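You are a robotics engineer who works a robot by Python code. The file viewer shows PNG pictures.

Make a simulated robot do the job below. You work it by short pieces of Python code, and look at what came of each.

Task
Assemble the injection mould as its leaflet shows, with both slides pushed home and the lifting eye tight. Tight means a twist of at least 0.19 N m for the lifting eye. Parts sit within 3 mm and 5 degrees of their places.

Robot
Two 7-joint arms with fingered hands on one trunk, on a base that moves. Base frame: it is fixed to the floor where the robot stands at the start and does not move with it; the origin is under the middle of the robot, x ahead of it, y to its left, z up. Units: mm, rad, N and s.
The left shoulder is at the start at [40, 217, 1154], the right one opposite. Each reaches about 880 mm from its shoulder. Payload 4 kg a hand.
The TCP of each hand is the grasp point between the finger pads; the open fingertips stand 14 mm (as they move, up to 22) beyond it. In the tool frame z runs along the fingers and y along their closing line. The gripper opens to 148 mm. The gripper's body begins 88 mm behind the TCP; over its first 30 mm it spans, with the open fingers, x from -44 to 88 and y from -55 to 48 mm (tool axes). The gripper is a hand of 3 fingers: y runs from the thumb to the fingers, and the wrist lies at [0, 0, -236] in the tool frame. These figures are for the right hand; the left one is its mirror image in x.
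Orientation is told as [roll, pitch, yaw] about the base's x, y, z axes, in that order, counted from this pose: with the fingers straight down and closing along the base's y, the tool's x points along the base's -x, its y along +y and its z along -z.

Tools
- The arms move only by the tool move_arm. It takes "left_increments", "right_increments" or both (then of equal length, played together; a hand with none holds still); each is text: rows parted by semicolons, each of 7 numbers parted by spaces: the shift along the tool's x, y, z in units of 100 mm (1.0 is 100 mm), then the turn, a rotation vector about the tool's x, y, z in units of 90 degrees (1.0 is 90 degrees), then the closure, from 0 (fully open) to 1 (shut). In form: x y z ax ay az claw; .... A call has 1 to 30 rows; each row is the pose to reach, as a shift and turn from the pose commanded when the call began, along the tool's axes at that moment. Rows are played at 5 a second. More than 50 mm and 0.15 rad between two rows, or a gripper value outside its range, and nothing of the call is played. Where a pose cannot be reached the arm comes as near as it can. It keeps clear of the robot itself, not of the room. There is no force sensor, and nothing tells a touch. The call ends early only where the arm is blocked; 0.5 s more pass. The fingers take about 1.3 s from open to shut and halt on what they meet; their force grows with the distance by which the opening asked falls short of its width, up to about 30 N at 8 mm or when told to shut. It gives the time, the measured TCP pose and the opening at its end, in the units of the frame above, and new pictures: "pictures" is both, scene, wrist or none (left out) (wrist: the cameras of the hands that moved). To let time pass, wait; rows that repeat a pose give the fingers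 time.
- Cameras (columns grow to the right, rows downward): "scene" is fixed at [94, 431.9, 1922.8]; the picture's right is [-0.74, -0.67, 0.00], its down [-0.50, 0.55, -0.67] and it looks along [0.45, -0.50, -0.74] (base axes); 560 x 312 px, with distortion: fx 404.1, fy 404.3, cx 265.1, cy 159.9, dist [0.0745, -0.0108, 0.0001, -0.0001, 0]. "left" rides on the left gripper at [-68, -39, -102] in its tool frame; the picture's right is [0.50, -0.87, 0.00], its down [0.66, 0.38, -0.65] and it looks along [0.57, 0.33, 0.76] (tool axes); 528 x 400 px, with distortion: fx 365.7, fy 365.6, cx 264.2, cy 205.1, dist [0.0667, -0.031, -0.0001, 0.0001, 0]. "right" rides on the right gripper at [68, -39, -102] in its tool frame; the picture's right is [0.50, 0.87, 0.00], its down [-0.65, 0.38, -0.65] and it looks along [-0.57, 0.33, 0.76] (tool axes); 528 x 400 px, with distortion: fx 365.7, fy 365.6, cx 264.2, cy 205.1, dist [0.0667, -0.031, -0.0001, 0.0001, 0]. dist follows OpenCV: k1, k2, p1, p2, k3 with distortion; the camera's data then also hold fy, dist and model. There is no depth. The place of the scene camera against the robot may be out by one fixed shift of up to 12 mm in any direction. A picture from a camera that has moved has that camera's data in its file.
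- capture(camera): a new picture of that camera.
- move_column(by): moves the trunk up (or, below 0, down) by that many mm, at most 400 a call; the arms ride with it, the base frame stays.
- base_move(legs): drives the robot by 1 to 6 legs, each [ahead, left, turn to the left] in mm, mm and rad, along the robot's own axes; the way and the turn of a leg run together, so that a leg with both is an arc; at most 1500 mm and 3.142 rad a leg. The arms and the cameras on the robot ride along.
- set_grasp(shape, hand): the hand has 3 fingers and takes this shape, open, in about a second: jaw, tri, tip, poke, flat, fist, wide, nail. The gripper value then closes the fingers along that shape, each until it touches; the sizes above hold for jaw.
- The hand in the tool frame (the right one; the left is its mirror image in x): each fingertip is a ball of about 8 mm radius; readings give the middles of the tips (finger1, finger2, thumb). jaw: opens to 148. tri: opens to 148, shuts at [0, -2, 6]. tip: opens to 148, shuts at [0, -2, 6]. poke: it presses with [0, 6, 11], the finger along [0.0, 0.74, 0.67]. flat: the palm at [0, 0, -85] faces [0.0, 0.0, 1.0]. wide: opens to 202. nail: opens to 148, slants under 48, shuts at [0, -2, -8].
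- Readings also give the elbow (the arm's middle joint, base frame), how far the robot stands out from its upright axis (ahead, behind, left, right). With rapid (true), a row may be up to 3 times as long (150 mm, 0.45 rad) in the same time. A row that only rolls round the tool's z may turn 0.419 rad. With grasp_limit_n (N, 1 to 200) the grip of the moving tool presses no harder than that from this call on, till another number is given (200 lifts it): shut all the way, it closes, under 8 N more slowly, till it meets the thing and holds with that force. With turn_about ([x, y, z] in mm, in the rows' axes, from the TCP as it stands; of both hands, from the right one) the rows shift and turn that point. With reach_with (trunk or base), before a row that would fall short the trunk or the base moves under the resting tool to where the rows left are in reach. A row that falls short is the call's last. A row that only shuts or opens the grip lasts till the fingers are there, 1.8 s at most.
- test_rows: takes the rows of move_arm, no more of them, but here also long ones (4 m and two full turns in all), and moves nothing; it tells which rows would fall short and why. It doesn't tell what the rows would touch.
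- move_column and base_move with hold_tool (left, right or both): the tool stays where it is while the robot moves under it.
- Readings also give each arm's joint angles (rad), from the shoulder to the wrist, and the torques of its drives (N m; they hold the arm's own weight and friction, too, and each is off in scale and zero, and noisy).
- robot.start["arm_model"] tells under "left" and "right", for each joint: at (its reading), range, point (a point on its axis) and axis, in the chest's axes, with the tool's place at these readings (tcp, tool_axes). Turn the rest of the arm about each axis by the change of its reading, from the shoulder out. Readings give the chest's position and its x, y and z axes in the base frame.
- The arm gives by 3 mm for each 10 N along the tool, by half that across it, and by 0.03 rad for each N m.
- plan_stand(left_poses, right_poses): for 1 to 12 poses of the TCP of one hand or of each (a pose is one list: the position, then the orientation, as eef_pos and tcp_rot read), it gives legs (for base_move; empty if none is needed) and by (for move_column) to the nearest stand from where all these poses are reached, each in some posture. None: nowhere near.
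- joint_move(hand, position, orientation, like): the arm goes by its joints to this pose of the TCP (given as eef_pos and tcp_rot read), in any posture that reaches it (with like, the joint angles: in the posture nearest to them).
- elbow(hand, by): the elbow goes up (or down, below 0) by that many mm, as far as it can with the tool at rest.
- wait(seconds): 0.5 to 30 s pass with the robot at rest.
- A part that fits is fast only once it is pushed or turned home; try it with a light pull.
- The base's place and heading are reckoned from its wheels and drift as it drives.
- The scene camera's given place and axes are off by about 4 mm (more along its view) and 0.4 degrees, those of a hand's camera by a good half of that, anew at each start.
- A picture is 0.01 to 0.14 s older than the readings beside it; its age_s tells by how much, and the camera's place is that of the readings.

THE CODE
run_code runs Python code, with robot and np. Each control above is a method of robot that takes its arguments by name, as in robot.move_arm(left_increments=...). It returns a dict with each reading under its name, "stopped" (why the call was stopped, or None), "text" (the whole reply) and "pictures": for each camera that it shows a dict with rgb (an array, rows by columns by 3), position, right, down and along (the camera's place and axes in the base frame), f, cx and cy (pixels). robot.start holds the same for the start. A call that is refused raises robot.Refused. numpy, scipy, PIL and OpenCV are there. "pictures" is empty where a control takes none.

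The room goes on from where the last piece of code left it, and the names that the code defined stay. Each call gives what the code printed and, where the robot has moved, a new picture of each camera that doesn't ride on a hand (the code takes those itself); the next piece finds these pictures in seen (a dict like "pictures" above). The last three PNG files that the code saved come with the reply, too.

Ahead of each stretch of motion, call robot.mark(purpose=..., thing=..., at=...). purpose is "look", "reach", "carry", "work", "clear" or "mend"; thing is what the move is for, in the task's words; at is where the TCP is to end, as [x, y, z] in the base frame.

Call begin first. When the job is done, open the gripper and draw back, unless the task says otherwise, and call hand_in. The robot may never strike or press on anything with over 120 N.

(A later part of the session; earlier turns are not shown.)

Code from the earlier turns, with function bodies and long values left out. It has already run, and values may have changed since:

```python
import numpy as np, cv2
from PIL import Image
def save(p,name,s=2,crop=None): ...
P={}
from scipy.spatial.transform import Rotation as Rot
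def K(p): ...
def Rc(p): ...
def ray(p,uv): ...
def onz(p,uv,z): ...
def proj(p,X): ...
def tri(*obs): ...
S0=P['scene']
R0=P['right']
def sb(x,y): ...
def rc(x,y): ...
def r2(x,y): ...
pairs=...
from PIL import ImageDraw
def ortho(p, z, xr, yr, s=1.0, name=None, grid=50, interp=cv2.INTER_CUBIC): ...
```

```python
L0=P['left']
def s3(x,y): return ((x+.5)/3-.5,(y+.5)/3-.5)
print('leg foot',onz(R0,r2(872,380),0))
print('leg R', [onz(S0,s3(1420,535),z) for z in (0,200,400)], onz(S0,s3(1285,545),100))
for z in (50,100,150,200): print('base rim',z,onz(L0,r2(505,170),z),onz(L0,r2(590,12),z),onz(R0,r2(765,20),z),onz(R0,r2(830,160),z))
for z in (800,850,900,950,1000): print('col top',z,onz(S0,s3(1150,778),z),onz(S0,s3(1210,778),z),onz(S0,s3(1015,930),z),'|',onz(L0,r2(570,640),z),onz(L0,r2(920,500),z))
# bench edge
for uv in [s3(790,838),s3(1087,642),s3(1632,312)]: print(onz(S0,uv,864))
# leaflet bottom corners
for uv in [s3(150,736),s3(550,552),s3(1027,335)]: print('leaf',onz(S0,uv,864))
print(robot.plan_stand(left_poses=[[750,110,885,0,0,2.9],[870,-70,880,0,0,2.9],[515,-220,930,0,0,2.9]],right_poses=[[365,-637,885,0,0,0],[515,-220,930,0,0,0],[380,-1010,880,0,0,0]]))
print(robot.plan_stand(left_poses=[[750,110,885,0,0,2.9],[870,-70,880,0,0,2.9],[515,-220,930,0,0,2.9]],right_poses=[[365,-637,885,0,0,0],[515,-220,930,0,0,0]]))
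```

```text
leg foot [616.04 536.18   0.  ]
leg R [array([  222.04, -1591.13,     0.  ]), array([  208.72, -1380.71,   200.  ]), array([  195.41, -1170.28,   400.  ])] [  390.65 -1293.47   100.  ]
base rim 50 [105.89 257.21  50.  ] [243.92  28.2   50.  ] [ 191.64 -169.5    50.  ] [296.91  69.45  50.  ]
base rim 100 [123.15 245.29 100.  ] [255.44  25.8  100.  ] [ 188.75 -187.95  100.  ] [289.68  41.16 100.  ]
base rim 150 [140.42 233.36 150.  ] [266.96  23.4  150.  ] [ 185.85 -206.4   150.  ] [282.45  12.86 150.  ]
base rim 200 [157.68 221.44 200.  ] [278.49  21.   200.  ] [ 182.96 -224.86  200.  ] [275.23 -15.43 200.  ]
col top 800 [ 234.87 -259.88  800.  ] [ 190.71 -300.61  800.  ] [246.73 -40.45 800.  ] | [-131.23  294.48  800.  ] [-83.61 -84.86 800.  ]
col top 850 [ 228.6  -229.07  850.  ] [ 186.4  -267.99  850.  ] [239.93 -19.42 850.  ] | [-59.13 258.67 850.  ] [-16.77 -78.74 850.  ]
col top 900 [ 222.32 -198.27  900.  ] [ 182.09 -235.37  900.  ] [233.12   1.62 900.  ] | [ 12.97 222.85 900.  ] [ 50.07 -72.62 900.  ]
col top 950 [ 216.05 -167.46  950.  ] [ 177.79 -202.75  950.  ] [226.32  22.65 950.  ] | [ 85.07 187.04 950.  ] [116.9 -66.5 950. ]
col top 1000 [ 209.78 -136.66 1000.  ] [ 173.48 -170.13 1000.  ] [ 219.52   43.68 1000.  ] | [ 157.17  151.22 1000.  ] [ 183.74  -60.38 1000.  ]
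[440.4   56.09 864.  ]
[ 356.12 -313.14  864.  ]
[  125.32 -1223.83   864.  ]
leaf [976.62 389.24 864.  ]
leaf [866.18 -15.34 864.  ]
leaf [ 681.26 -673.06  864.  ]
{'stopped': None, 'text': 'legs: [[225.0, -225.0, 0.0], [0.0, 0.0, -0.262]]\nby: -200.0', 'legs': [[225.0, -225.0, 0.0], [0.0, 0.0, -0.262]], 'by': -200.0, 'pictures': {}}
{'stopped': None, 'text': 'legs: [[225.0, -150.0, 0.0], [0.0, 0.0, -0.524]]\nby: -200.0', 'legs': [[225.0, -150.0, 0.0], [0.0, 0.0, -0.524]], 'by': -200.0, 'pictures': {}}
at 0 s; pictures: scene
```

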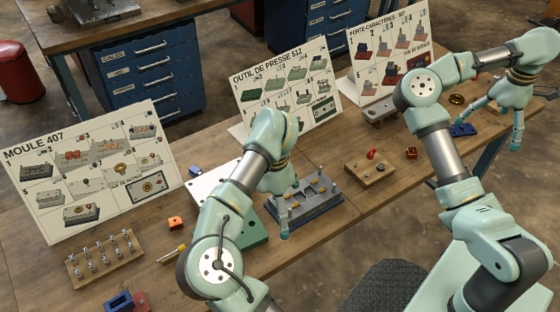

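```python
R0tool=np.diag([-1.,1,-1])
def rpy2R(r): return Rot.from_euler('xyz',r).as_matrix()@R0tool
def R2rpy(R): return Rot.from_matrix(R@R0tool).as_euler('xyz')
def Rz(a): return Rot.from_euler('z',a).as_matrix()
def down(yawdeg): return rpy2R([0,0,np.radians(yawdeg)])
ST={'last':robot.start}
def meas(h,r=None):
    r=r or ST['last']; return np.array(r[h+'_eef_pos'],float),rpy2R(r[h+'_tcp_rot'])
CMD={h:[*meas(h),0.0] for h in ('left','right')}
def rowtxt(p0,Ra,poses):
    out=[]
    for p,R,g in poses:
        d=Ra.T@(np.array(p)-p0)/100; w=Rot.from_matrix(Ra.T@R).as_rotvec()/(np.pi/2)
        out.append(' '.join('%.5f'%x for x in [*d,*w])+' %.4f'%g)
    return '; '.join(out)
def test(h,poses):
    p0,Ra,g=CMD[h]
    return robot.test_rows(**{h+'_increments':rowtxt(p0,Ra,[(p,R,g) for p,R in poses])})['text']
BY=np.radians(-14.0)
def uv2xy(u,v,z=0): return Rz(BY)@np.array([u,v,z],float)
def xy2uv(p): return Rz(-BY)@np.array(p,float)
def emu(p,R,stand):  # pose in world -> equivalent pose for robot at origin
    b=uv2xy(stand[0],stand[1]); Q=Rz(-np.radians(stand[2])); return Q@(np.array(p,float)-b),Q@R
stand=(155,-60,-28)
for h,name,p,yaws in [('left','slideL',(870,-70,880),(100,166,200)),('left','insL',(750,110,885),(100,166,200)),('left','mould',(515,-220,925),(60,120,166,200)),
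    ('right','mould',(515,-220,925),(-150,-100,-14,40,76)),('right','slideR',(335,-725,880),(-100,-14,40))]:
    for y in yaws:
        pe,Re=emu(p,down(y),stand)
        p0,Ra,_=CMD[h]
        yy=y-stand[2]
        print(h,name,y,test(h,[((p0+pe)/2,down(yy/2)),(pe,Re)]))
```

```text
left slideL 100 every row is in reach
left fingertips at the last pose, as now bent (base frame): [[559.0, 399.0, 874.0], [646.0, 287.0, 875.0], [699.0, 419.0, 875.0]]
left slideL 166 left hand would fall short: row 2 (row 2: joint 7 at its end (1 is at the shoulder); short by 77.0 mm and 1.449 rad; another posture of the arm reaches the last pose; with reach_with the robot looks for a place from which the rows are in reach)
left fingertips at the last pose, as now bent (base frame): [[576.0, 311.0, 874.0], [714.0, 346.0, 875.0], [615.0, 448.0, 874.0]]
left slideL 200 left hand would fall short: row 2 (row 2: joint 7 at its end (1 is at the shoulder); short by 53.0 mm and 0.942 rad; another posture of the arm reaches the last pose; with reach_with the robot looks for a place from which the rows are in reach)
left fingertips at the last pose, as now bent (base frame): [[618.0, 288.0, 875.0], [713.0, 394.0, 875.0], [574.0, 423.0, 874.0]]
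left insL 100 every row is in reach
left fingertips at the last pose, as now bent (base frame): [[368.0, 501.0, 879.0], [456.0, 389.0, 879.0], [509.0, 521.0, 879.0]]
left insL 166 left hand would fall short: row 2 (row 2: joint 3, 7 at its end (1 is at the shoulder); short by 73.0 mm and 1.274 rad; another posture of the arm reaches the last pose; with reach_with the robot looks for a place from which the rows are in reach)
left fingertips at the last pose, as now bent (base frame): [[385.0, 414.0, 879.0], [523.0, 448.0, 879.0], [424.0, 550.0, 879.0]]
left insL 200 left hand would fall short: row 2 (row 2: joint 3, 7 at its end (1 is at the shoulder); short by 46.0 mm and 0.733 rad; another posture of the arm reaches the last pose; with reach_with the robot looks for a place from which the rows are in reach)
left fingertips at the last pose, as now bent (base frame): [[427.0, 390.0, 879.0], [522.0, 496.0, 879.0], [383.0, 525.0, 879.0]]
left mould 60 every row is in reach
left fingertips at the last pose, as now bent (base frame): [[353.0, 141.0, 919.0], [349.0, -1.0, 919.0], [474.0, 66.0, 919.0]]
left mould 120 every row is in reach
left fingertips at the last pose, as now bent (base frame): [[310.0, 72.0, 919.0], [431.0, -3.0, 919.0], [435.0, 138.0, 919.0]]
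left mould 166 left hand would fall short: row 2 (row 2: joint 7 at its end (1 is at the shoulder); short by 6.0 mm and 0.209 rad; another posture of the arm reaches the last pose; with reach_with the robot looks for a place from which the rows are in reach)
left fingertips at the last pose, as now bent (base frame): [[333.0, 12.0, 919.0], [471.0, 46.0, 920.0], [372.0, 148.0, 919.0]]
left mould 200 every row is in reach
left fingertips at the last pose, as now bent (base frame): [[375.0, -11.0, 919.0], [470.0, 94.0, 919.0], [331.0, 124.0, 919.0]]
right mould -150 right hand would fall short: row 1, 2 (row 1: joint 2, 6 at its end (1 is at the shoulder); short by 52.0 mm and 0.157 rad; the last pose is in reach with the trunk moved by 100.0 mm; with reach_with the robot looks for a place from which the rows are in reach)
right fingertips at the last pose, as now bent (base frame): [[464.0, 108.0, 921.0], [389.0, -12.0, 921.0], [322.0, 113.0, 921.0]]
right mould -100 right hand would fall short: row 1, 2 (row 1: joint 2, 6 at its end (1 is at the shoulder); short by 52.0 mm and 0.087 rad; the last pose is in reach with the trunk moved by 100.0 mm; with reach_with the robot looks for a place from which the rows are in reach)
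right fingertips at the last pose, as now bent (base frame): [[409.0, 150.0, 921.0], [453.0, 15.0, 921.0], [314.0, 44.0, 920.0]]
right mould -14 right hand would fall short: row 1, 2 (row 1: the arm would meet the robot's body; short by 34.0 mm and 0.017 rad; the last pose is in reach with the trunk moved by 100.0 mm; with reach_with the robot looks for a place from which the rows are in reach)
right fingertips at the last pose, as now bent (base frame): [[313.0, 92.0, 920.0], [451.0, 127.0, 921.0], [412.0, -10.0, 921.0]]
right mould 40 right hand would fall short: row 1, 2 (row 1: the arm would meet the robot's body; short by 34.0 mm and 0.052 rad; the last pose is in reach with the trunk moved by 100.0 mm; with reach_with the robot looks for a place from which the rows are in reach)
right fingertips at the last pose, as now bent (base frame): [[327.0, 19.0, 921.0], [380.0, 151.0, 921.0], [468.0, 39.0, 921.0]]
right mould 76 right hand would fall short: row 1, 2 (row 1: the arm would meet the robot's body; short by 32.0 mm and 0.07 rad; the last pose is in reach with the trunk moved by 100.0 mm; with reach_with the robot looks for a place from which the rows are in reach)
right fingertips at the last pose, as now bent (base frame): [[369.0, -9.0, 921.0], [335.0, 129.0, 921.0], [471.0, 90.0, 921.0]]
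right slideR -100 every row is in reach
right fingertips at the last pose, as now bent (base frame): [[487.0, -380.0, 876.0], [532.0, -515.0, 876.0], [393.0, -486.0, 876.0]]
right slideR -14 every row is in reach
right fingertips at the last pose, as now bent (base frame): [[392.0, -438.0, 876.0], [529.0, -403.0, 876.0], [490.0, -540.0, 876.0]]
right slideR 40 every row is in reach
right fingertips at the last pose, as now bent (base frame): [[406.0, -511.0, 876.0], [459.0, -379.0, 876.0], [547.0, -491.0, 876.0]]
at 0 s; pictures: scene
```

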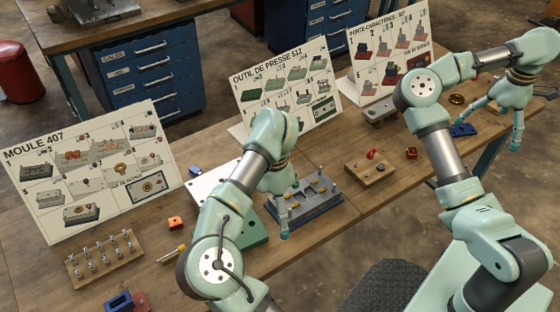

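```python
def line(p,uv):
    o,d=ray(p,uv); return o,d
for uv in [(548,140),(555,400),(566,600)]:
    o,d=ray(L0,r2(*uv)); print('L',[ (o+d*(x-o[0])/d[0]).round() for x in (200,150,100)])
for uv in [(700,25),(560,110)]: print('L bottom',[onz(L0,r2(*uv),z).round() for z in (150,250,300)])
for uv in [(640,580),(930,487)]: print('L top',[onz(L0,r2(*uv),z).round() for z in (950,1000,1050)])
for uv in [(838,80),(920,195),(1020,315)]:
    o,d=ray(R0,r2(*uv)); print('R',[ (o+d*(y-o[1])/d[1]).round() for y in (-170,-130,-90)])
save(S0,'a.png',6,(320,200,560,312))
```

```text
L [array([200., 128., 305.]), array([150., 152., 158.]), array([100., 177.,  10.])]
L [array([200., 133., 824.]), array([150., 158., 757.]), array([100., 184., 690.])]
L [array([ 200.,  131., 1004.]), array([150., 156., 965.]), array([100., 181., 926.])]
L bottom [array([178., -98., 150.]), array([209., -92., 250.]), array([225., -88., 300.])]
L bottom [array([176., 118., 150.]), array([208., 104., 250.]), array([223.,  98., 300.])]
L top [array([126., 112., 950.]), array([ 191.,   88., 1000.]), array([ 257.,   65., 1050.])]
L top [array([126., -74., 950.]), array([ 191.,  -66., 1000.]), array([ 257.,  -59., 1050.])]
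R [array([ 179., -170.,  365.]), array([ 184., -130.,  285.]), array([190., -90., 204.])]
R [array([ 197., -170.,  637.]), array([ 203., -130.,  581.]), array([210., -90., 525.])]
R [array([ 202., -170.,  822.]), array([ 209., -130.,  782.]), array([217., -90., 743.])]
at 0 s; pictures: a.png
```

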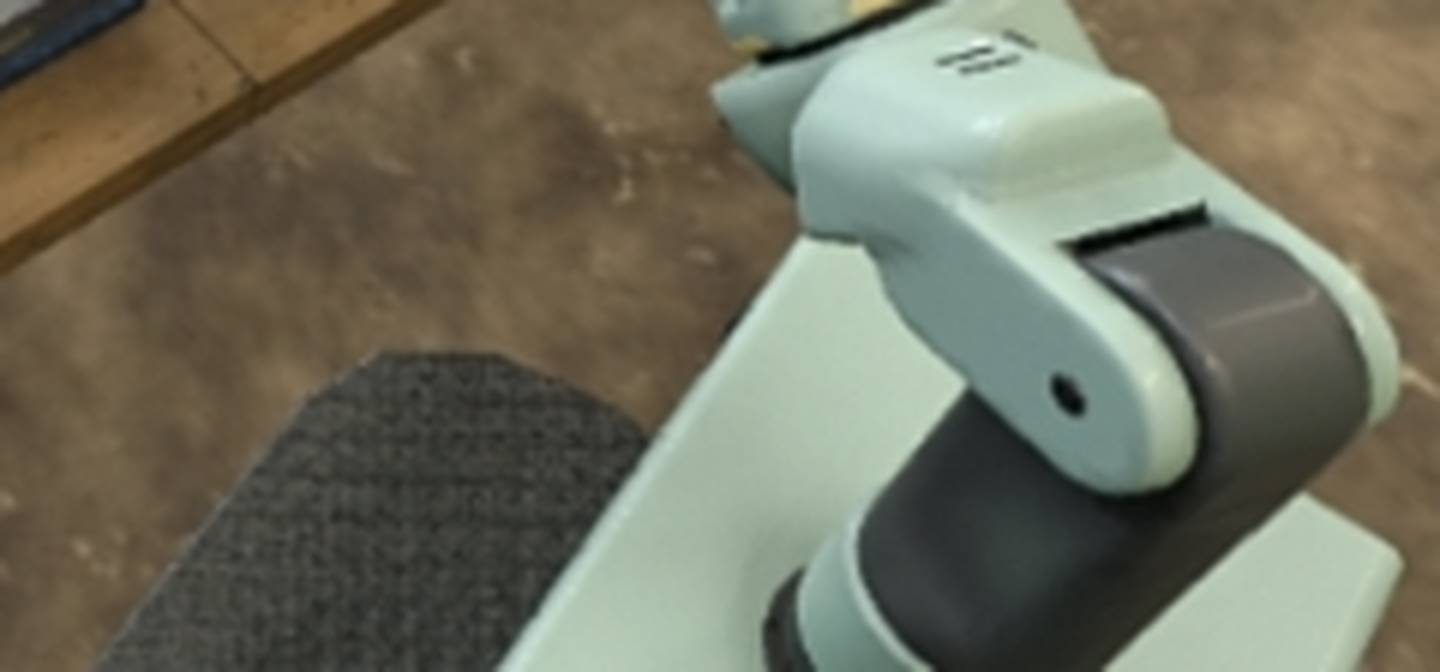

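```python
def upd(r):
    ST['last']=r; return r
def base_to(x,y,th,**kw):
    bx,by,bh=ST['last']['robot x, y, heading']
    d=Rz(-bh)@np.array([x-bx,y-by,0]); dth=th-bh
    k=1 if abs(dth)<1e-6 else (dth/2)/np.sin(dth/2)
    a=k*(Rz(-dth/2)@d)
    r=upd(robot.base_move(legs=[[float(a[0]),float(a[1]),float(dth)]],**kw))
    for h in CMD: CMD[h][0],CMD[h][1]=meas(h)
    return r
b=uv2xy(150,-60)
robot.mark(purpose='reach',thing='the mould inserts on the bench',at=[536,-298,1152])
r=base_to(b[0],b[1],np.radians(-28))
print(r['text'])
def cap(c): return robot.capture(camera=c)['pictures'][c]
S1=cap('scene');L1=cap('left');R1=cap('right')
save(S1,'a.png',3);save(L1,'b.png',2);save(R1,'c.png',2)
```

```text
time_s: 2.5
left_eef_pos: [539.2, -290.9, 1151.2]
left_tcp_rot: [0.002, 0.003, -0.469]
left_grip_width: 147.8
left_shape: jaw
left_fingertips: [[-71.4, 41.5, 6.2], [70.9, 41.5, 5.6], [1.3, -81.4, 6.0]]
left_joint angles: [2.087, 0.229, -1.56, 1.511, -1.81, 2.131, -0.983]
left_joint torques: [15.81, 0.95, 6.32, -3.41, -0.2, -0.14, 0.04]
left_elbow: [572.0, -15.5, 1333.0]
right_eef_pos: [36.1, -696.2, 1162.7]
right_tcp_rot: [0.001, 0.002, -0.47]
right_grip_width: 147.9
right_shape: jaw
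right_fingertips: [[72.0, 40.9, 6.7], [-70.7, 41.8, 6.2], [0.0, -82.2, 5.9]]
right_joint angles: [2.068, 0.309, 1.068, 1.765, 0.241, 2.224, -1.471]
right_joint torques: [13.26, -6.22, -7.79, -3.59, -0.08, 0.1, 0.13]
right_elbow: [267.5, -559.5, 1326.6]
trunk travel left (down, up): [-325.0, 181.0]
robot x, y, heading: [128.4, -96.3, -0.47]
stands out: [547.0, 276.0, 329.0, 670.0]
chest position: [135.4, -98.9, 1154.2]
chest axes: [[0.8914, -0.4533, -0.0035], [0.4533, 0.8914, 0.0011], [0.0027, -0.0026, 1.0]]
at 3 s; pictures: scene, a.png, b.png, c.png
```

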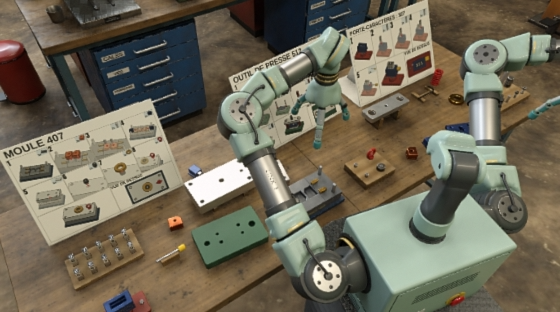

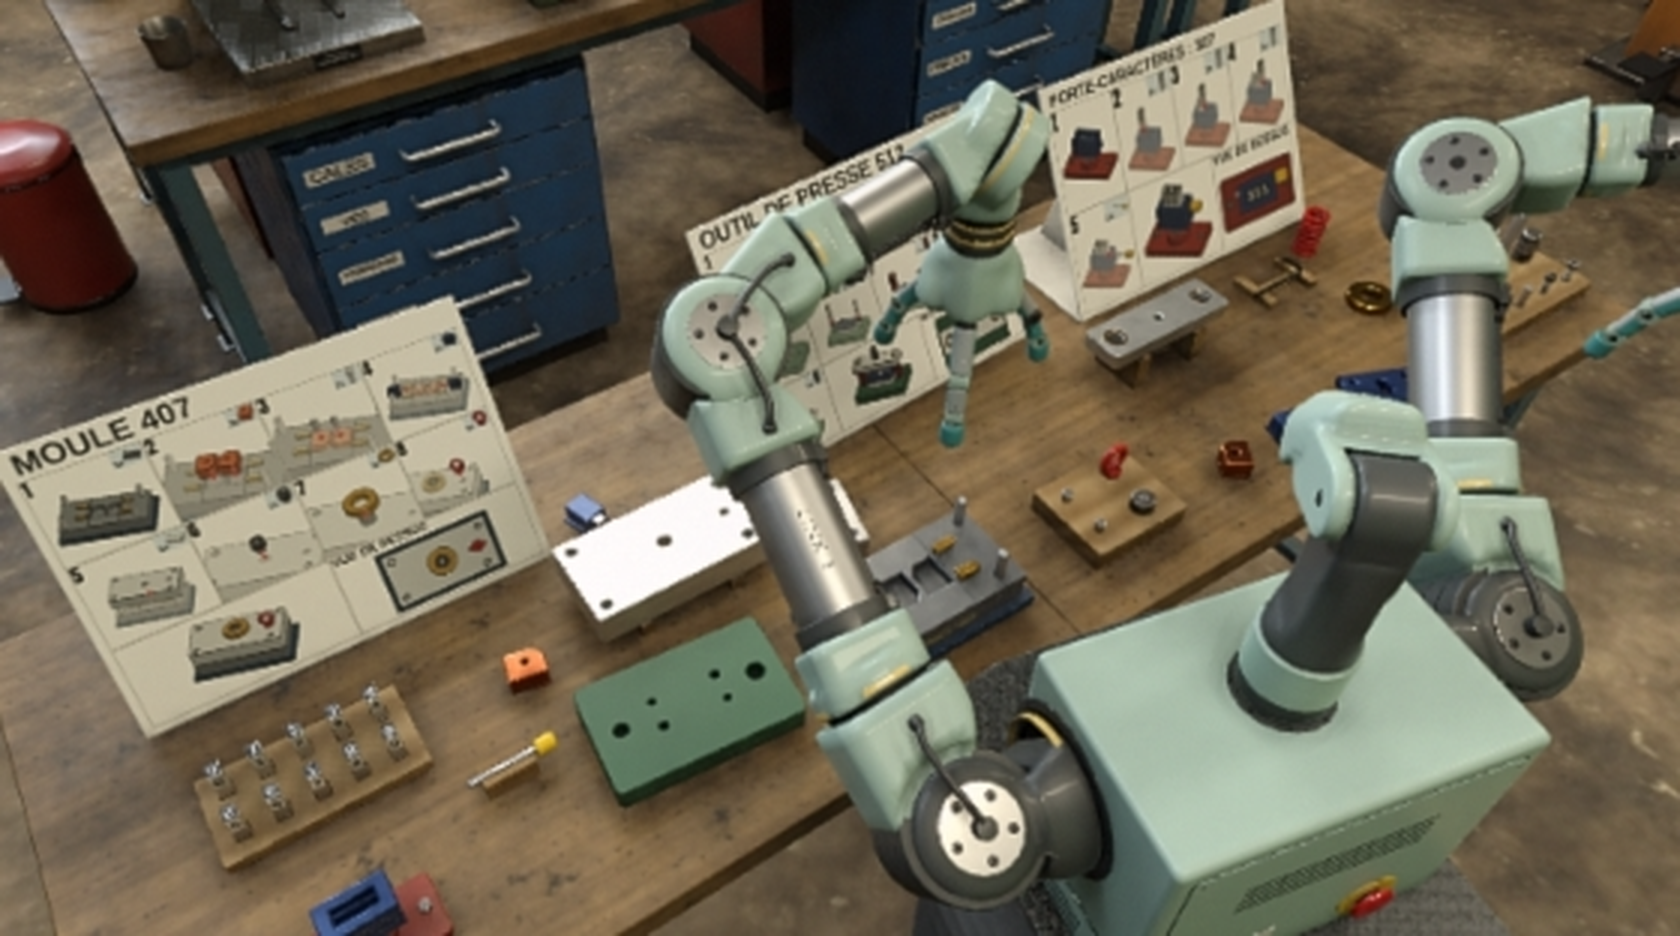

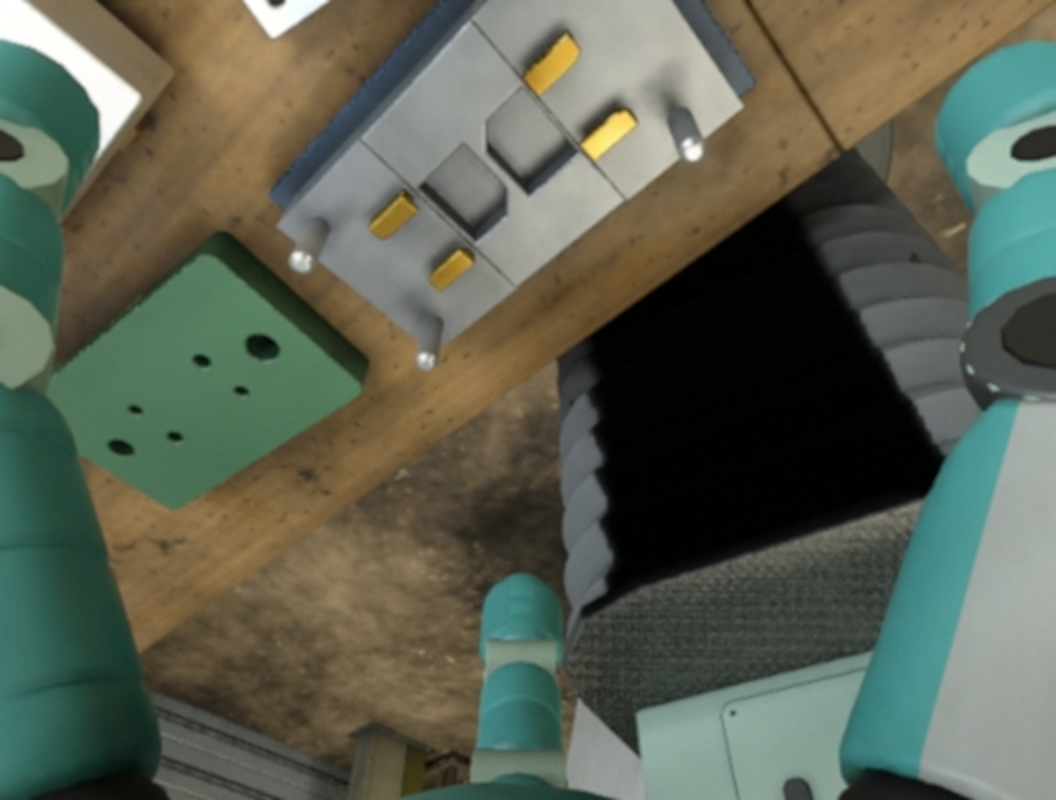

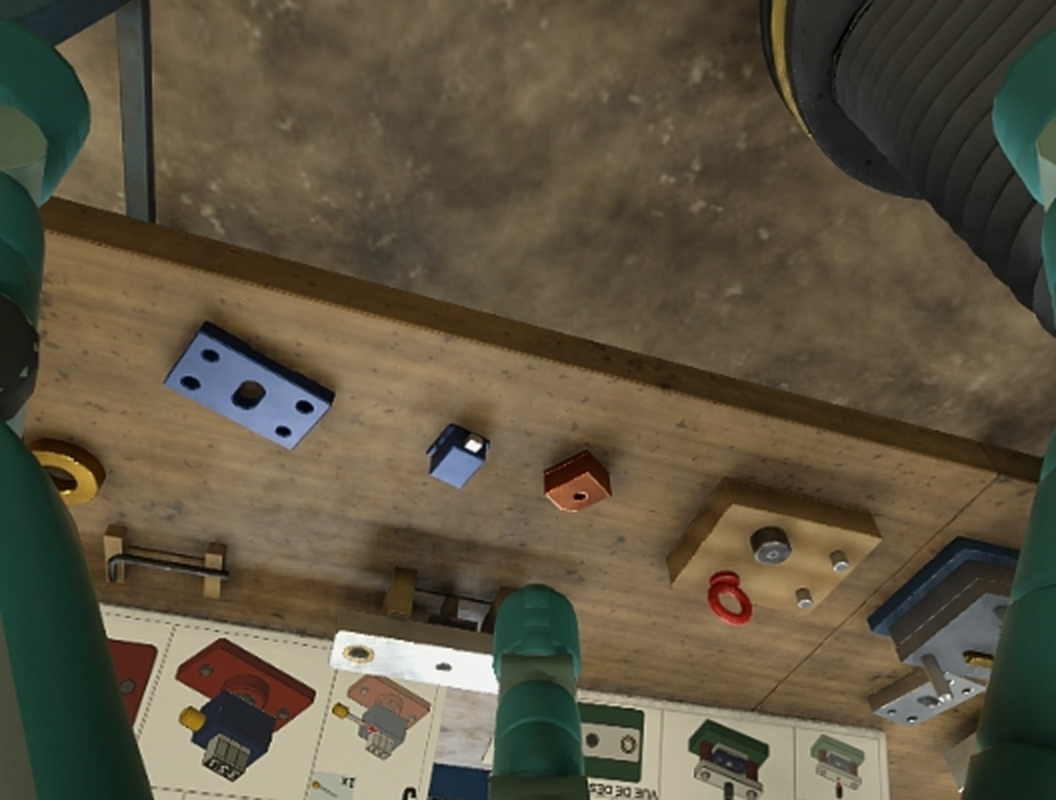

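```python
def orthoF(p,c,yaw,z,hu,hv,s=4.0,name=None,grid=10,lab=2):
    # top view about centre c (x,y); up = +u (direction yaw), left = +v
    us=hu-(np.arange(int(2*hu*s))+.5)/s; vs=hv-(np.arange(int(2*hv*s))+.5)/s
    V,U=np.meshgrid(vs,us)
    pts=np.c_[U.ravel(),V.ravel(),np.zeros(U.size)]@Rz(np.radians(yaw)).T+np.array([c[0],c[1],z])
    uv=proj(p,pts); cc=(pts-p['position'])@Rc(p)
    bad=(cc[:,2]<=1)|(np.hypot(cc[:,0],cc[:,1])/np.maximum(cc[:,2],1e-6)>1.1); uv[bad]=-100
    uv=uv.reshape(U.shape+(2,)).astype(np.float32)
    a=cv2.remap(np.asarray(p['rgb']).astype(np.uint8),uv[...,0],uv[...,1],cv2.INTER_CUBIC)
    im=Image.fromarray(a); d=ImageDraw.Draw(im)
    if grid:
        gu=np.arange(-(hu//grid),hu//grid+1)*grid; gv=np.arange(-(hv//grid),hv//grid+1)*grid
        for u in gu:
            r=(hu-u)*s
            if round(u/grid)%lab==0: d.text((2,r-5),'%d'%u,fill=(255,255,0))
            for v in gv:
                q=(hv-v)*s; k=4 if (u==0 and v==0) else 1
                d.line([(q-k,r),(q+k,r)],fill=(0,255,255)); d.line([(q,r-k),(q,r+k)],fill=(0,255,255))
        for v in gv:
            if round(v/grid)%lab==0: d.text(((hv-v)*s-8,2),'%d'%v,fill=(255,255,0))
    if name: im.save(name)
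    return im
def hcat(ims,name):
    W=sum(i.width for i in ims);H=max(i.height for i in ims);o=Image.new('RGB',(W,H));x=0
    for i in ims:o.paste(i,(x,0));x+=i.width
    o.save(name)
def vcat(ims,name):
    W=max(i.width for i in ims);H=sum(i.height for i in ims);o=Image.new('RGB',(W,H));y=0
    for i in ims:o.paste(i,(0,y));y+=i.height
    o.save(name)
print('pillarFR',tri((L1,r2(692,150)),(R0,rc(472,398))),tri((L1,r2(692,150)),(S0,sb(1290,452))))
print('pillarFL',tri((L1,r2(426,360)),(R0,rc(793,613))),tri((L1,r2(426,360)),(S0,sb(980,624))))
print('pillarBL',tri((L1,r2(300,262)),(R0,rc(593,696))))
print('corner FR',tri((L1,r2(745,103)),(R0,rc(442,238))),tri((L1,r2(745,103)),(S0,sb(1342,503))))
print('insR hole',tri((R1,r2(580,496)),(R0,r2(279,252))))
print('pinA',tri((R1,r2(841,564)),(R0,r2(551,457))))
vcat([orthoF(L1,(515,-215),-14,910,60,120,6),orthoF(R0,(515,-215),-14,910,60,120,6)],'a.png')
hcat([orthoF(S1,(750,110),-14,888,40,40,7),orthoF(S1,(870,-70),-14,884,40,40,7)],'b.png')
hcat([orthoF(R0,(365,-637),-14,888,40,40,7),orthoF(R1,(365,-637),-14,888,40,40,7)],'c.png')
```

```text
pillarFR (array([ 457.36, -291.27,  947.48]), [2.8, 2.8]) (array([ 459.07, -292.4 ,  944.8 ]), [1.3, 1.3])
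pillarFL (array([ 498.5 , -129.37,  946.54]), [4.8, 4.8]) (array([ 501.72, -130.94,  942.55]), [1.9, 1.9])
pillarBL (array([ 575.03, -149.11,  947.43]), [4.6, 4.6])
corner FR (array([ 436.64, -311.78,  911.39]), [3.6, 3.6]) (array([ 438.48, -312.96,  906.57]), [2.1, 2.1])
insR hole (array([ 376.28, -636.85,  878.4 ]), [0.1, 0.1])
pinA (array([ 426.95, -422.1 ,  894.85]), [0.2, 0.2])
at 3 s; pictures: a.png, b.png, c.png
```

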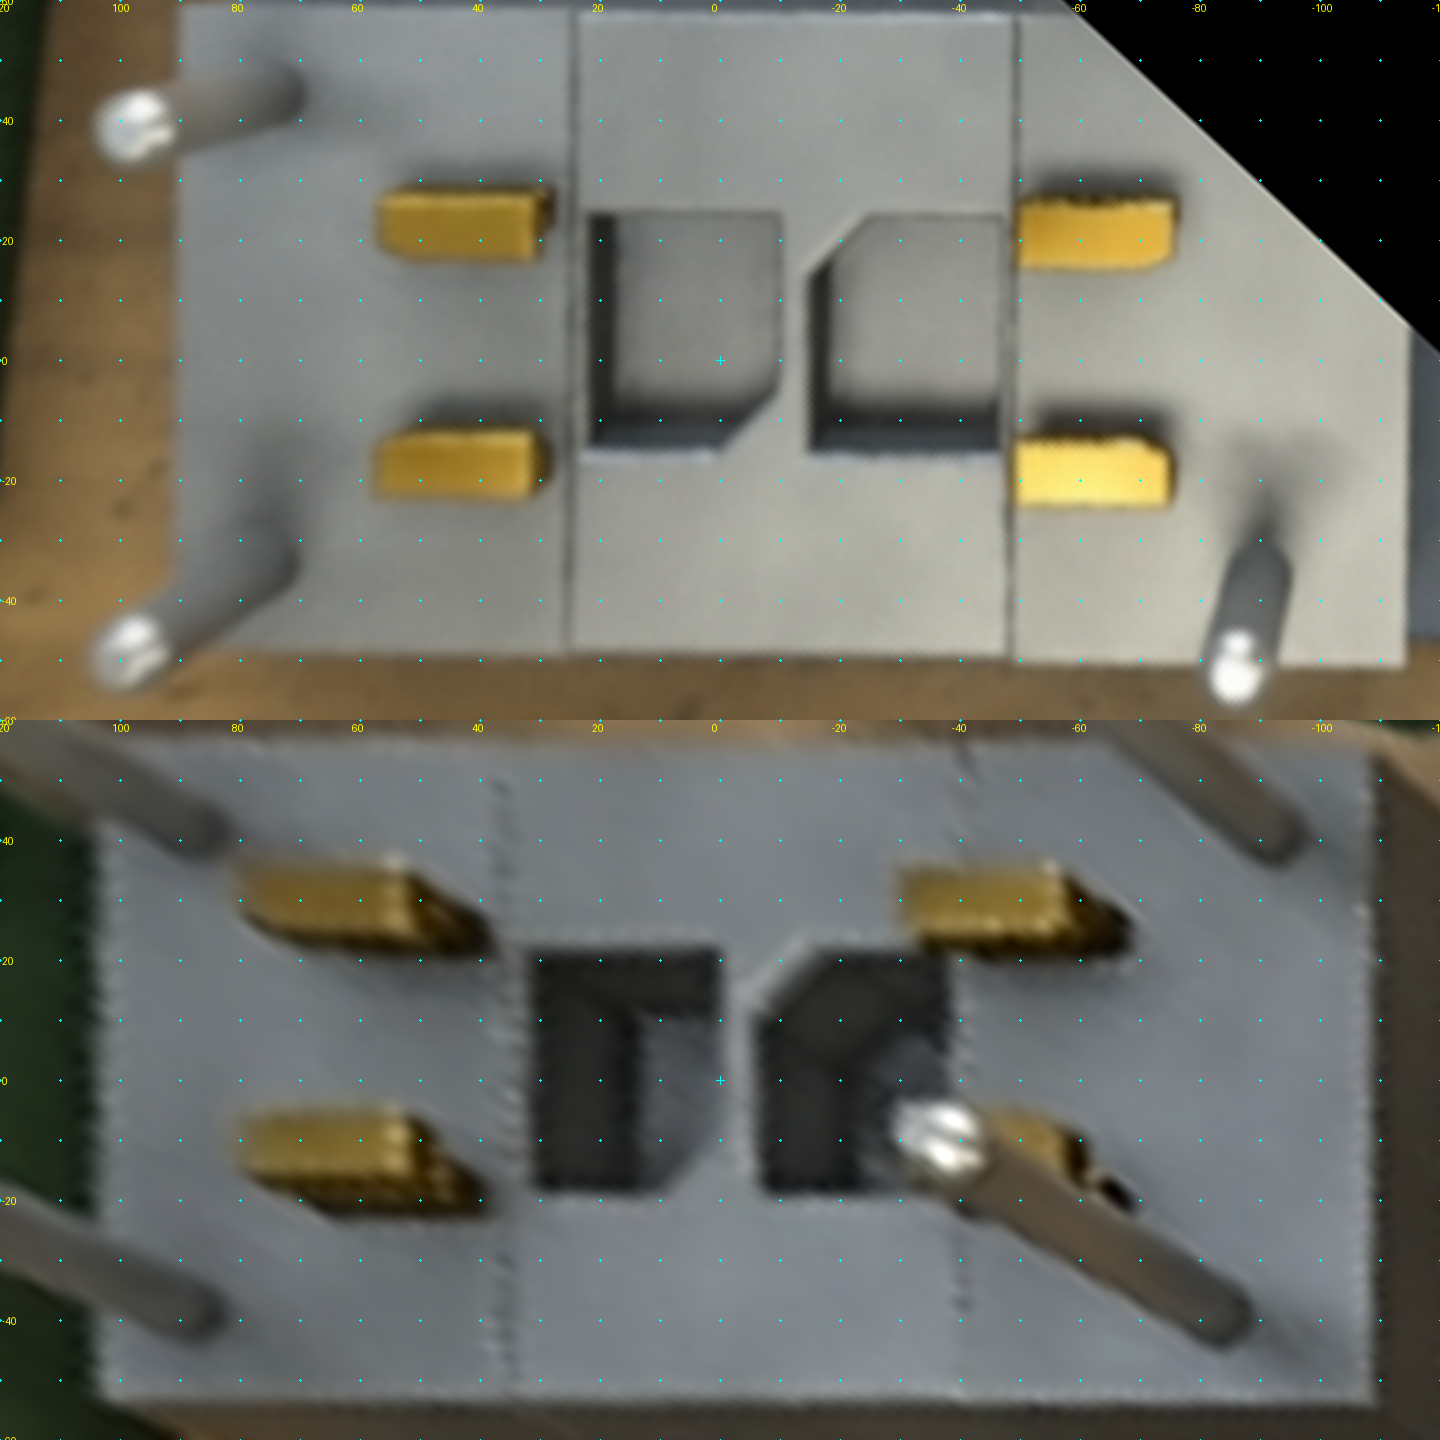

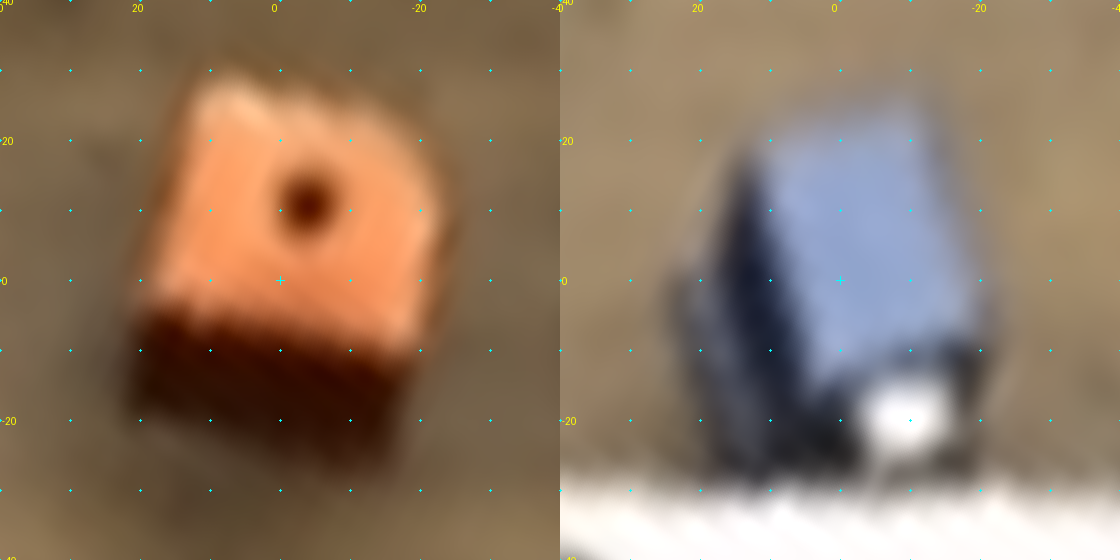

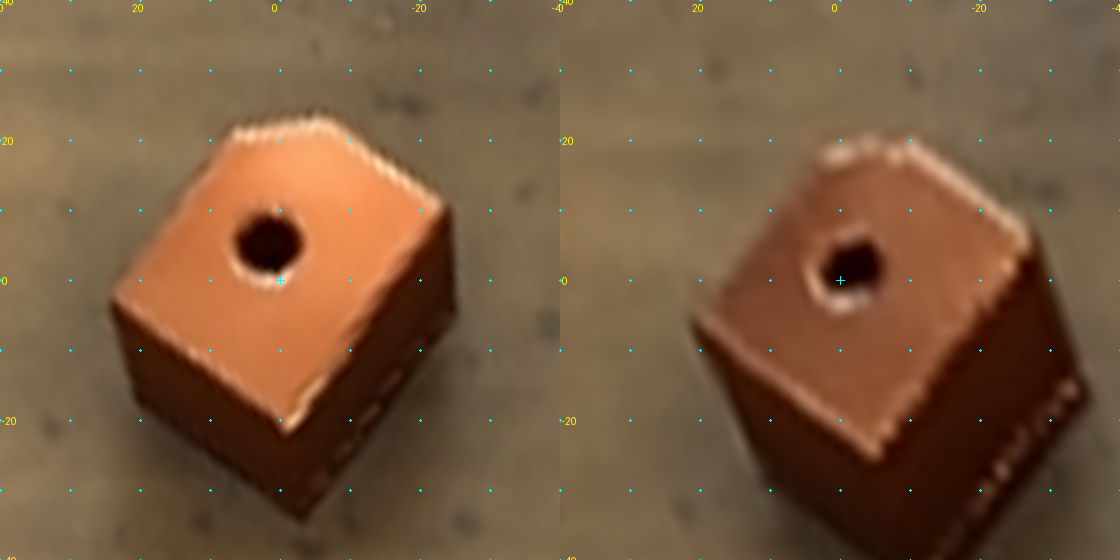

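```python
from scipy.spatial.transform import Slerp
def dense(start,wps,blend=40):
    pts=[start]+list(wps); n=len(pts)-1
    Pp=np.array([p for p,_,_ in pts],float); G=np.array([g for _,_,g in pts],float)
    sl=Slerp(np.arange(n+1),Rot.from_matrix([R for _,R,_ in pts]))
    t=np.linspace(0,n,n*200+1)
    X=np.c_[[np.interp(t,np.arange(n+1),Pp[:,k]) for k in range(3)]].T
    L=np.linalg.norm(np.diff(Pp,axis=0),axis=1)
    for i in range(1,n):
        b=min(blend,0.5*L[i-1],0.5*L[i])
        if b<0.5: continue
        a0=i-b/L[i-1];a1=i+b/L[i]
        A=Pp[i]+(Pp[i-1]-Pp[i])*b/L[i-1];B=Pp[i]+(Pp[i+1]-Pp[i])*b/L[i]
        m=(t>a0)&(t<a1); s=np.where(t[m]<i,0.5*(t[m]-a0)/(i-a0),0.5+0.5*(t[m]-i)/(a1-i))[:,None]
        X[m]=(1-s)**2*A+2*s*(1-s)*Pp[i]+s*s*B
    return X,sl(t),np.interp(t,np.arange(n+1),G)
def plan(h,wps,v=42,w=0.135,blend=40,N=None,ease=2.0):
    X,Q,G=dense(tuple(CMD[h]),wps,blend)
    ds=np.maximum.reduce([np.linalg.norm(np.diff(X,axis=0),axis=1)/v,(Q[:-1].inv()*Q[1:]).magnitude()/w,np.abs(np.diff(G))/0.15])+1e-9
    S=np.r_[0,np.cumsum(ds)]; T=S[-1]
    e=min(ease,T); n=max(1,int(np.ceil(T+e-1e-6)))
    if N is None: return n
    n=N; e=min(ease,n/2)
    tt=np.arange(1,n+1.); vm=T/(n-e) if n>e else T
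    s=np.where(tt<e,vm*tt**2/(2*max(e,1e-9)),np.where(tt>n-e,T-vm*(n-tt)**2/(2*max(e,1e-9)),vm*(tt-e/2)))
    f=np.interp(s,S,np.arange(len(S))); out=[]
    for x in f:
        i=min(int(x),len(S)-2);a=x-i
        out.append((X[i]*(1-a)+X[i+1]*a,(Q[i]*Rot.from_rotvec(a*(Q[i].inv()*Q[i+1]).as_rotvec())).as_matrix(),float(np.clip(G[i]*(1-a)+G[i+1]*a,0,1))))
    return out
LOG=[]
def report(r,hs):
    for h in hs:
        p,R=meas(h,r); e=Rot.from_matrix(R@CMD[h][1].T).as_rotvec()
        print(h,'pos',p,'rpy',np.degrees(r[h+'_tcp_rot']),'err',p-CMD[h][0],np.degrees(e),'w',r[h+'_grip_width'])
        print('   tips',r[h+'_fingertips'],'q',r[h+'_joint angles'],'tq',r[h+'_joint torques'])
    print('t',r['time_s'],'stopped',r['stopped'])
def play(rows,quiet=False,**kw):
    n=len(next(iter(rows.values()))); k=int(np.ceil(n/30)); size=int(np.ceil(n/k))
    for i in range(0,n,size):
        a={h+'_increments':rowtxt(CMD[h][0],CMD[h][1],rows[h][i:i+size]) for h in rows}
        r=upd(robot.move_arm(**a,**kw)); LOG.append(r)
        for h in rows: CMD[h]=list(rows[h][i:i+size][-1])
        if r['stopped']: print(r['text']); break
    if not quiet: report(r,rows.keys())
    return r
def mkrows(left=None,right=None,**kw):
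    W={h:x for h,x in (('left',left),('right',right)) if x}
    W={h:[(np.array(p,float),R,g) for p,R,g in x] for h,x in W.items()}
    N=max(plan(h,x,**kw) for h,x in W.items())
    return {h:plan(h,x,N=N,**kw) for h,x in W.items()}
def check(rows):
    n=len(next(iter(rows.values()))); idx=sorted(set(np.linspace(0,n-1,min(n,30)).round().astype(int)))
    t=robot.test_rows(**{h+'_increments':rowtxt(CMD[h][0],CMD[h][1],[rows[h][i] for i in idx]) for h in rows})['text']
    return t
def go(left=None,right=None,mv={},quiet=False,**kw):
    rows=mkrows(left,right,**kw); t=check(rows)
    if 'every row is in reach' not in t: print('NOT MOVED:',t); return None
    return play(rows,quiet=quiet,**mv)
def gw(w): return 1-w/148.
robot.mark(purpose='reach',thing='the two inserts',at=[755,98,975])
r=go(left=[((680,-60,1100),down(30),0.3),((755,98,975),down(64),gw(66))],right=[((250,-680,1100),down(-42),0.3),((358,-650,975),down(-50),gw(66))],blend=120)
L2=cap('left');R2=cap('right');save(L2,'a.png');save(R2,'b.png')
```

```text
left pos [756.4  99.4 975.4] rpy [ 0.06  0.   63.71] err [1.4 1.4 0.4] [ 0.03  0.05 -0.29] w 64.9
   tips [[-34.6, 20.6, 5.5], [34.5, 19.9, 6.3], [-0.3, -41.4, 5.4]] q [1.829, 1.192, -1.737, 1.628, -2.138, 2.004, -0.22] tq [12.79, -3.25, 7.94, -0.34, -0.36, 0.0, 0.12]
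right pos [ 358.  -651.4  978.2] rpy [  0.23   0.06 -50.13] err [ 0.  -1.4  3.2] [ 0.19 -0.14 -0.13] w 66.3
   tips [[35.0, 20.5, 5.9], [-36.2, 20.5, 6.1], [-0.6, -41.6, 5.7]] q [1.407, -0.279, 1.147, 1.813, 0.572, 2.611, -0.583] tq [22.63, -1.22, -8.86, 0.37, -0.17, 0.04, 0.08]
t 6.9 stopped None
at 7 s; pictures: scene, a.png, b.png
```

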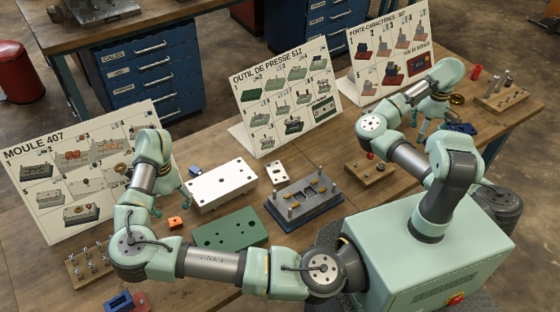

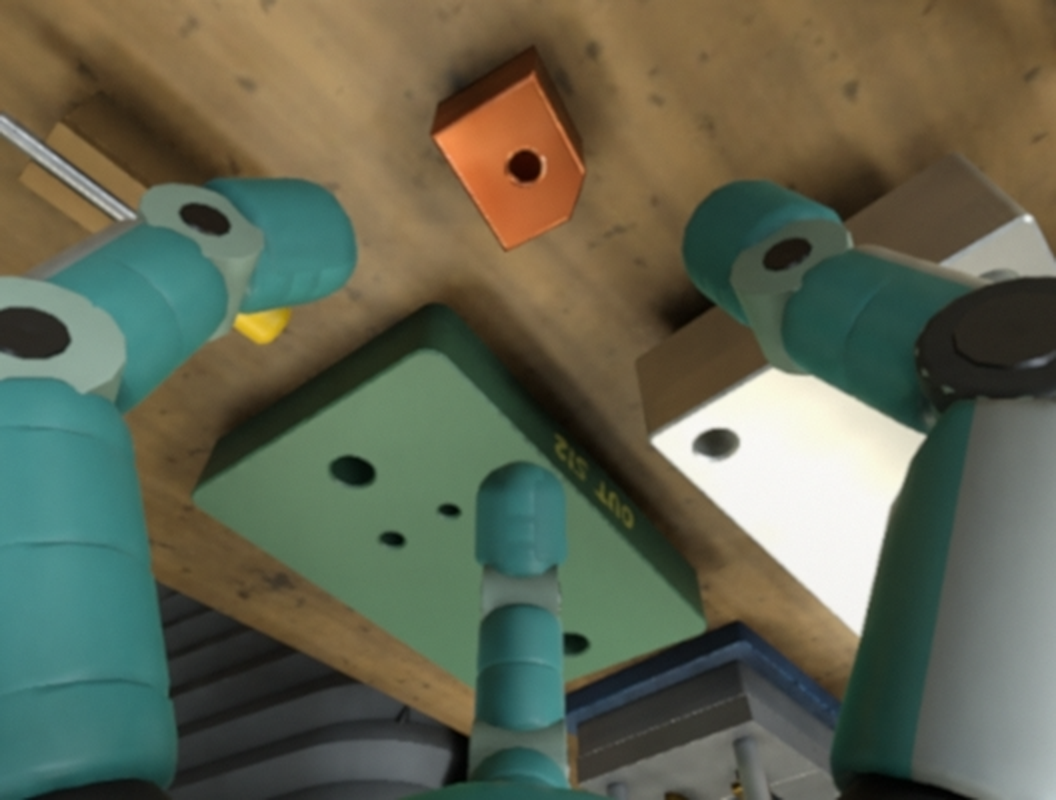

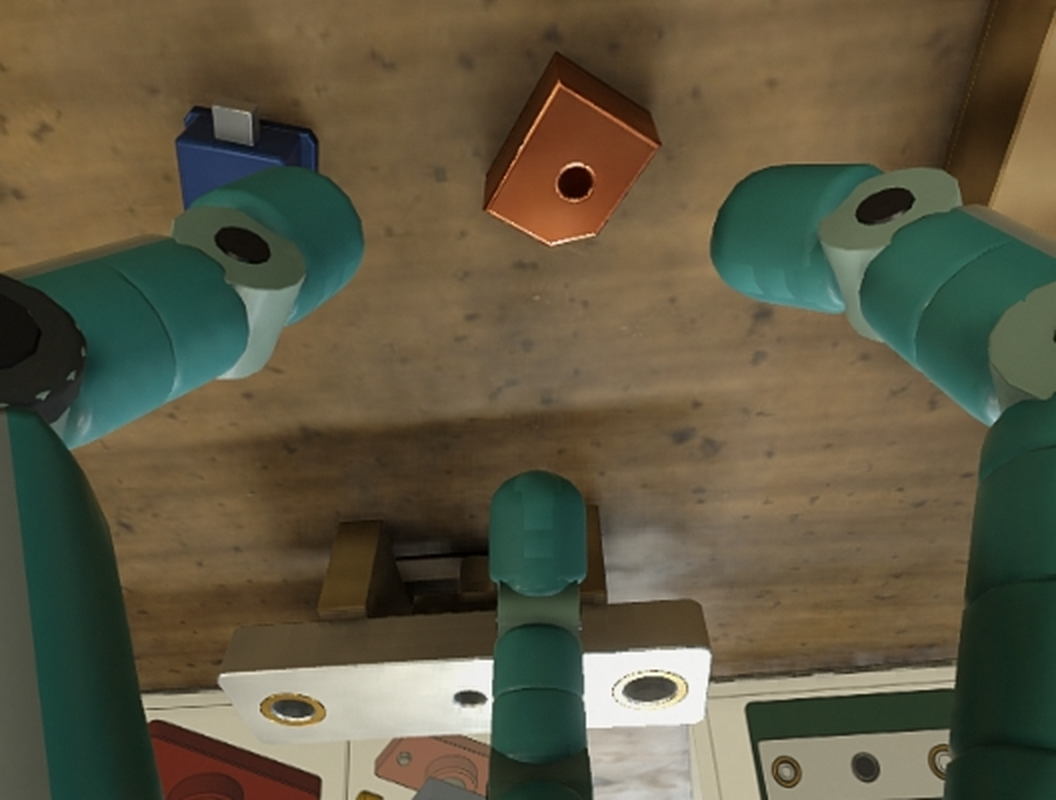

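```python
print('hole',tri((R1,r2(580,496)),(R2,r2(575.5,182))))
print('corner',tri((R1,r2(611,495)),(R2,r2(661,144))), tri((R1,r2(546,498)),(R2,r2(485,208))))
print('bottom',tri((R1,r2(586,450)),(R2,r2(556,52))))
hcat([orthoF(R2,(368,-642),-50,886,35,35,10),orthoF(R1,(368,-642),-50,886,35,35,10)],'a.png')
hcat([orthoF(L2,(758,100),-116,886,35,35,10),orthoF(S1,(758,100),-116,886,35,35,10)],'b.png')
S2=cap('scene'); save(S2,'c.png',7,(150,120,420,290))
```

```text
hole (array([ 368.19, -638.3 ,  885.99]), [0.4, 0.4])
corner (array([ 366.85, -614.35,  884.89]), [0.0, 0.0]) (array([ 364.4 , -663.85,  892.15]), [0.5, 0.5])
bottom (array([ 341.92, -634.61,  862.52]), [0.0, 0.0])
at 7 s; pictures: a.png, b.png, c.png
```

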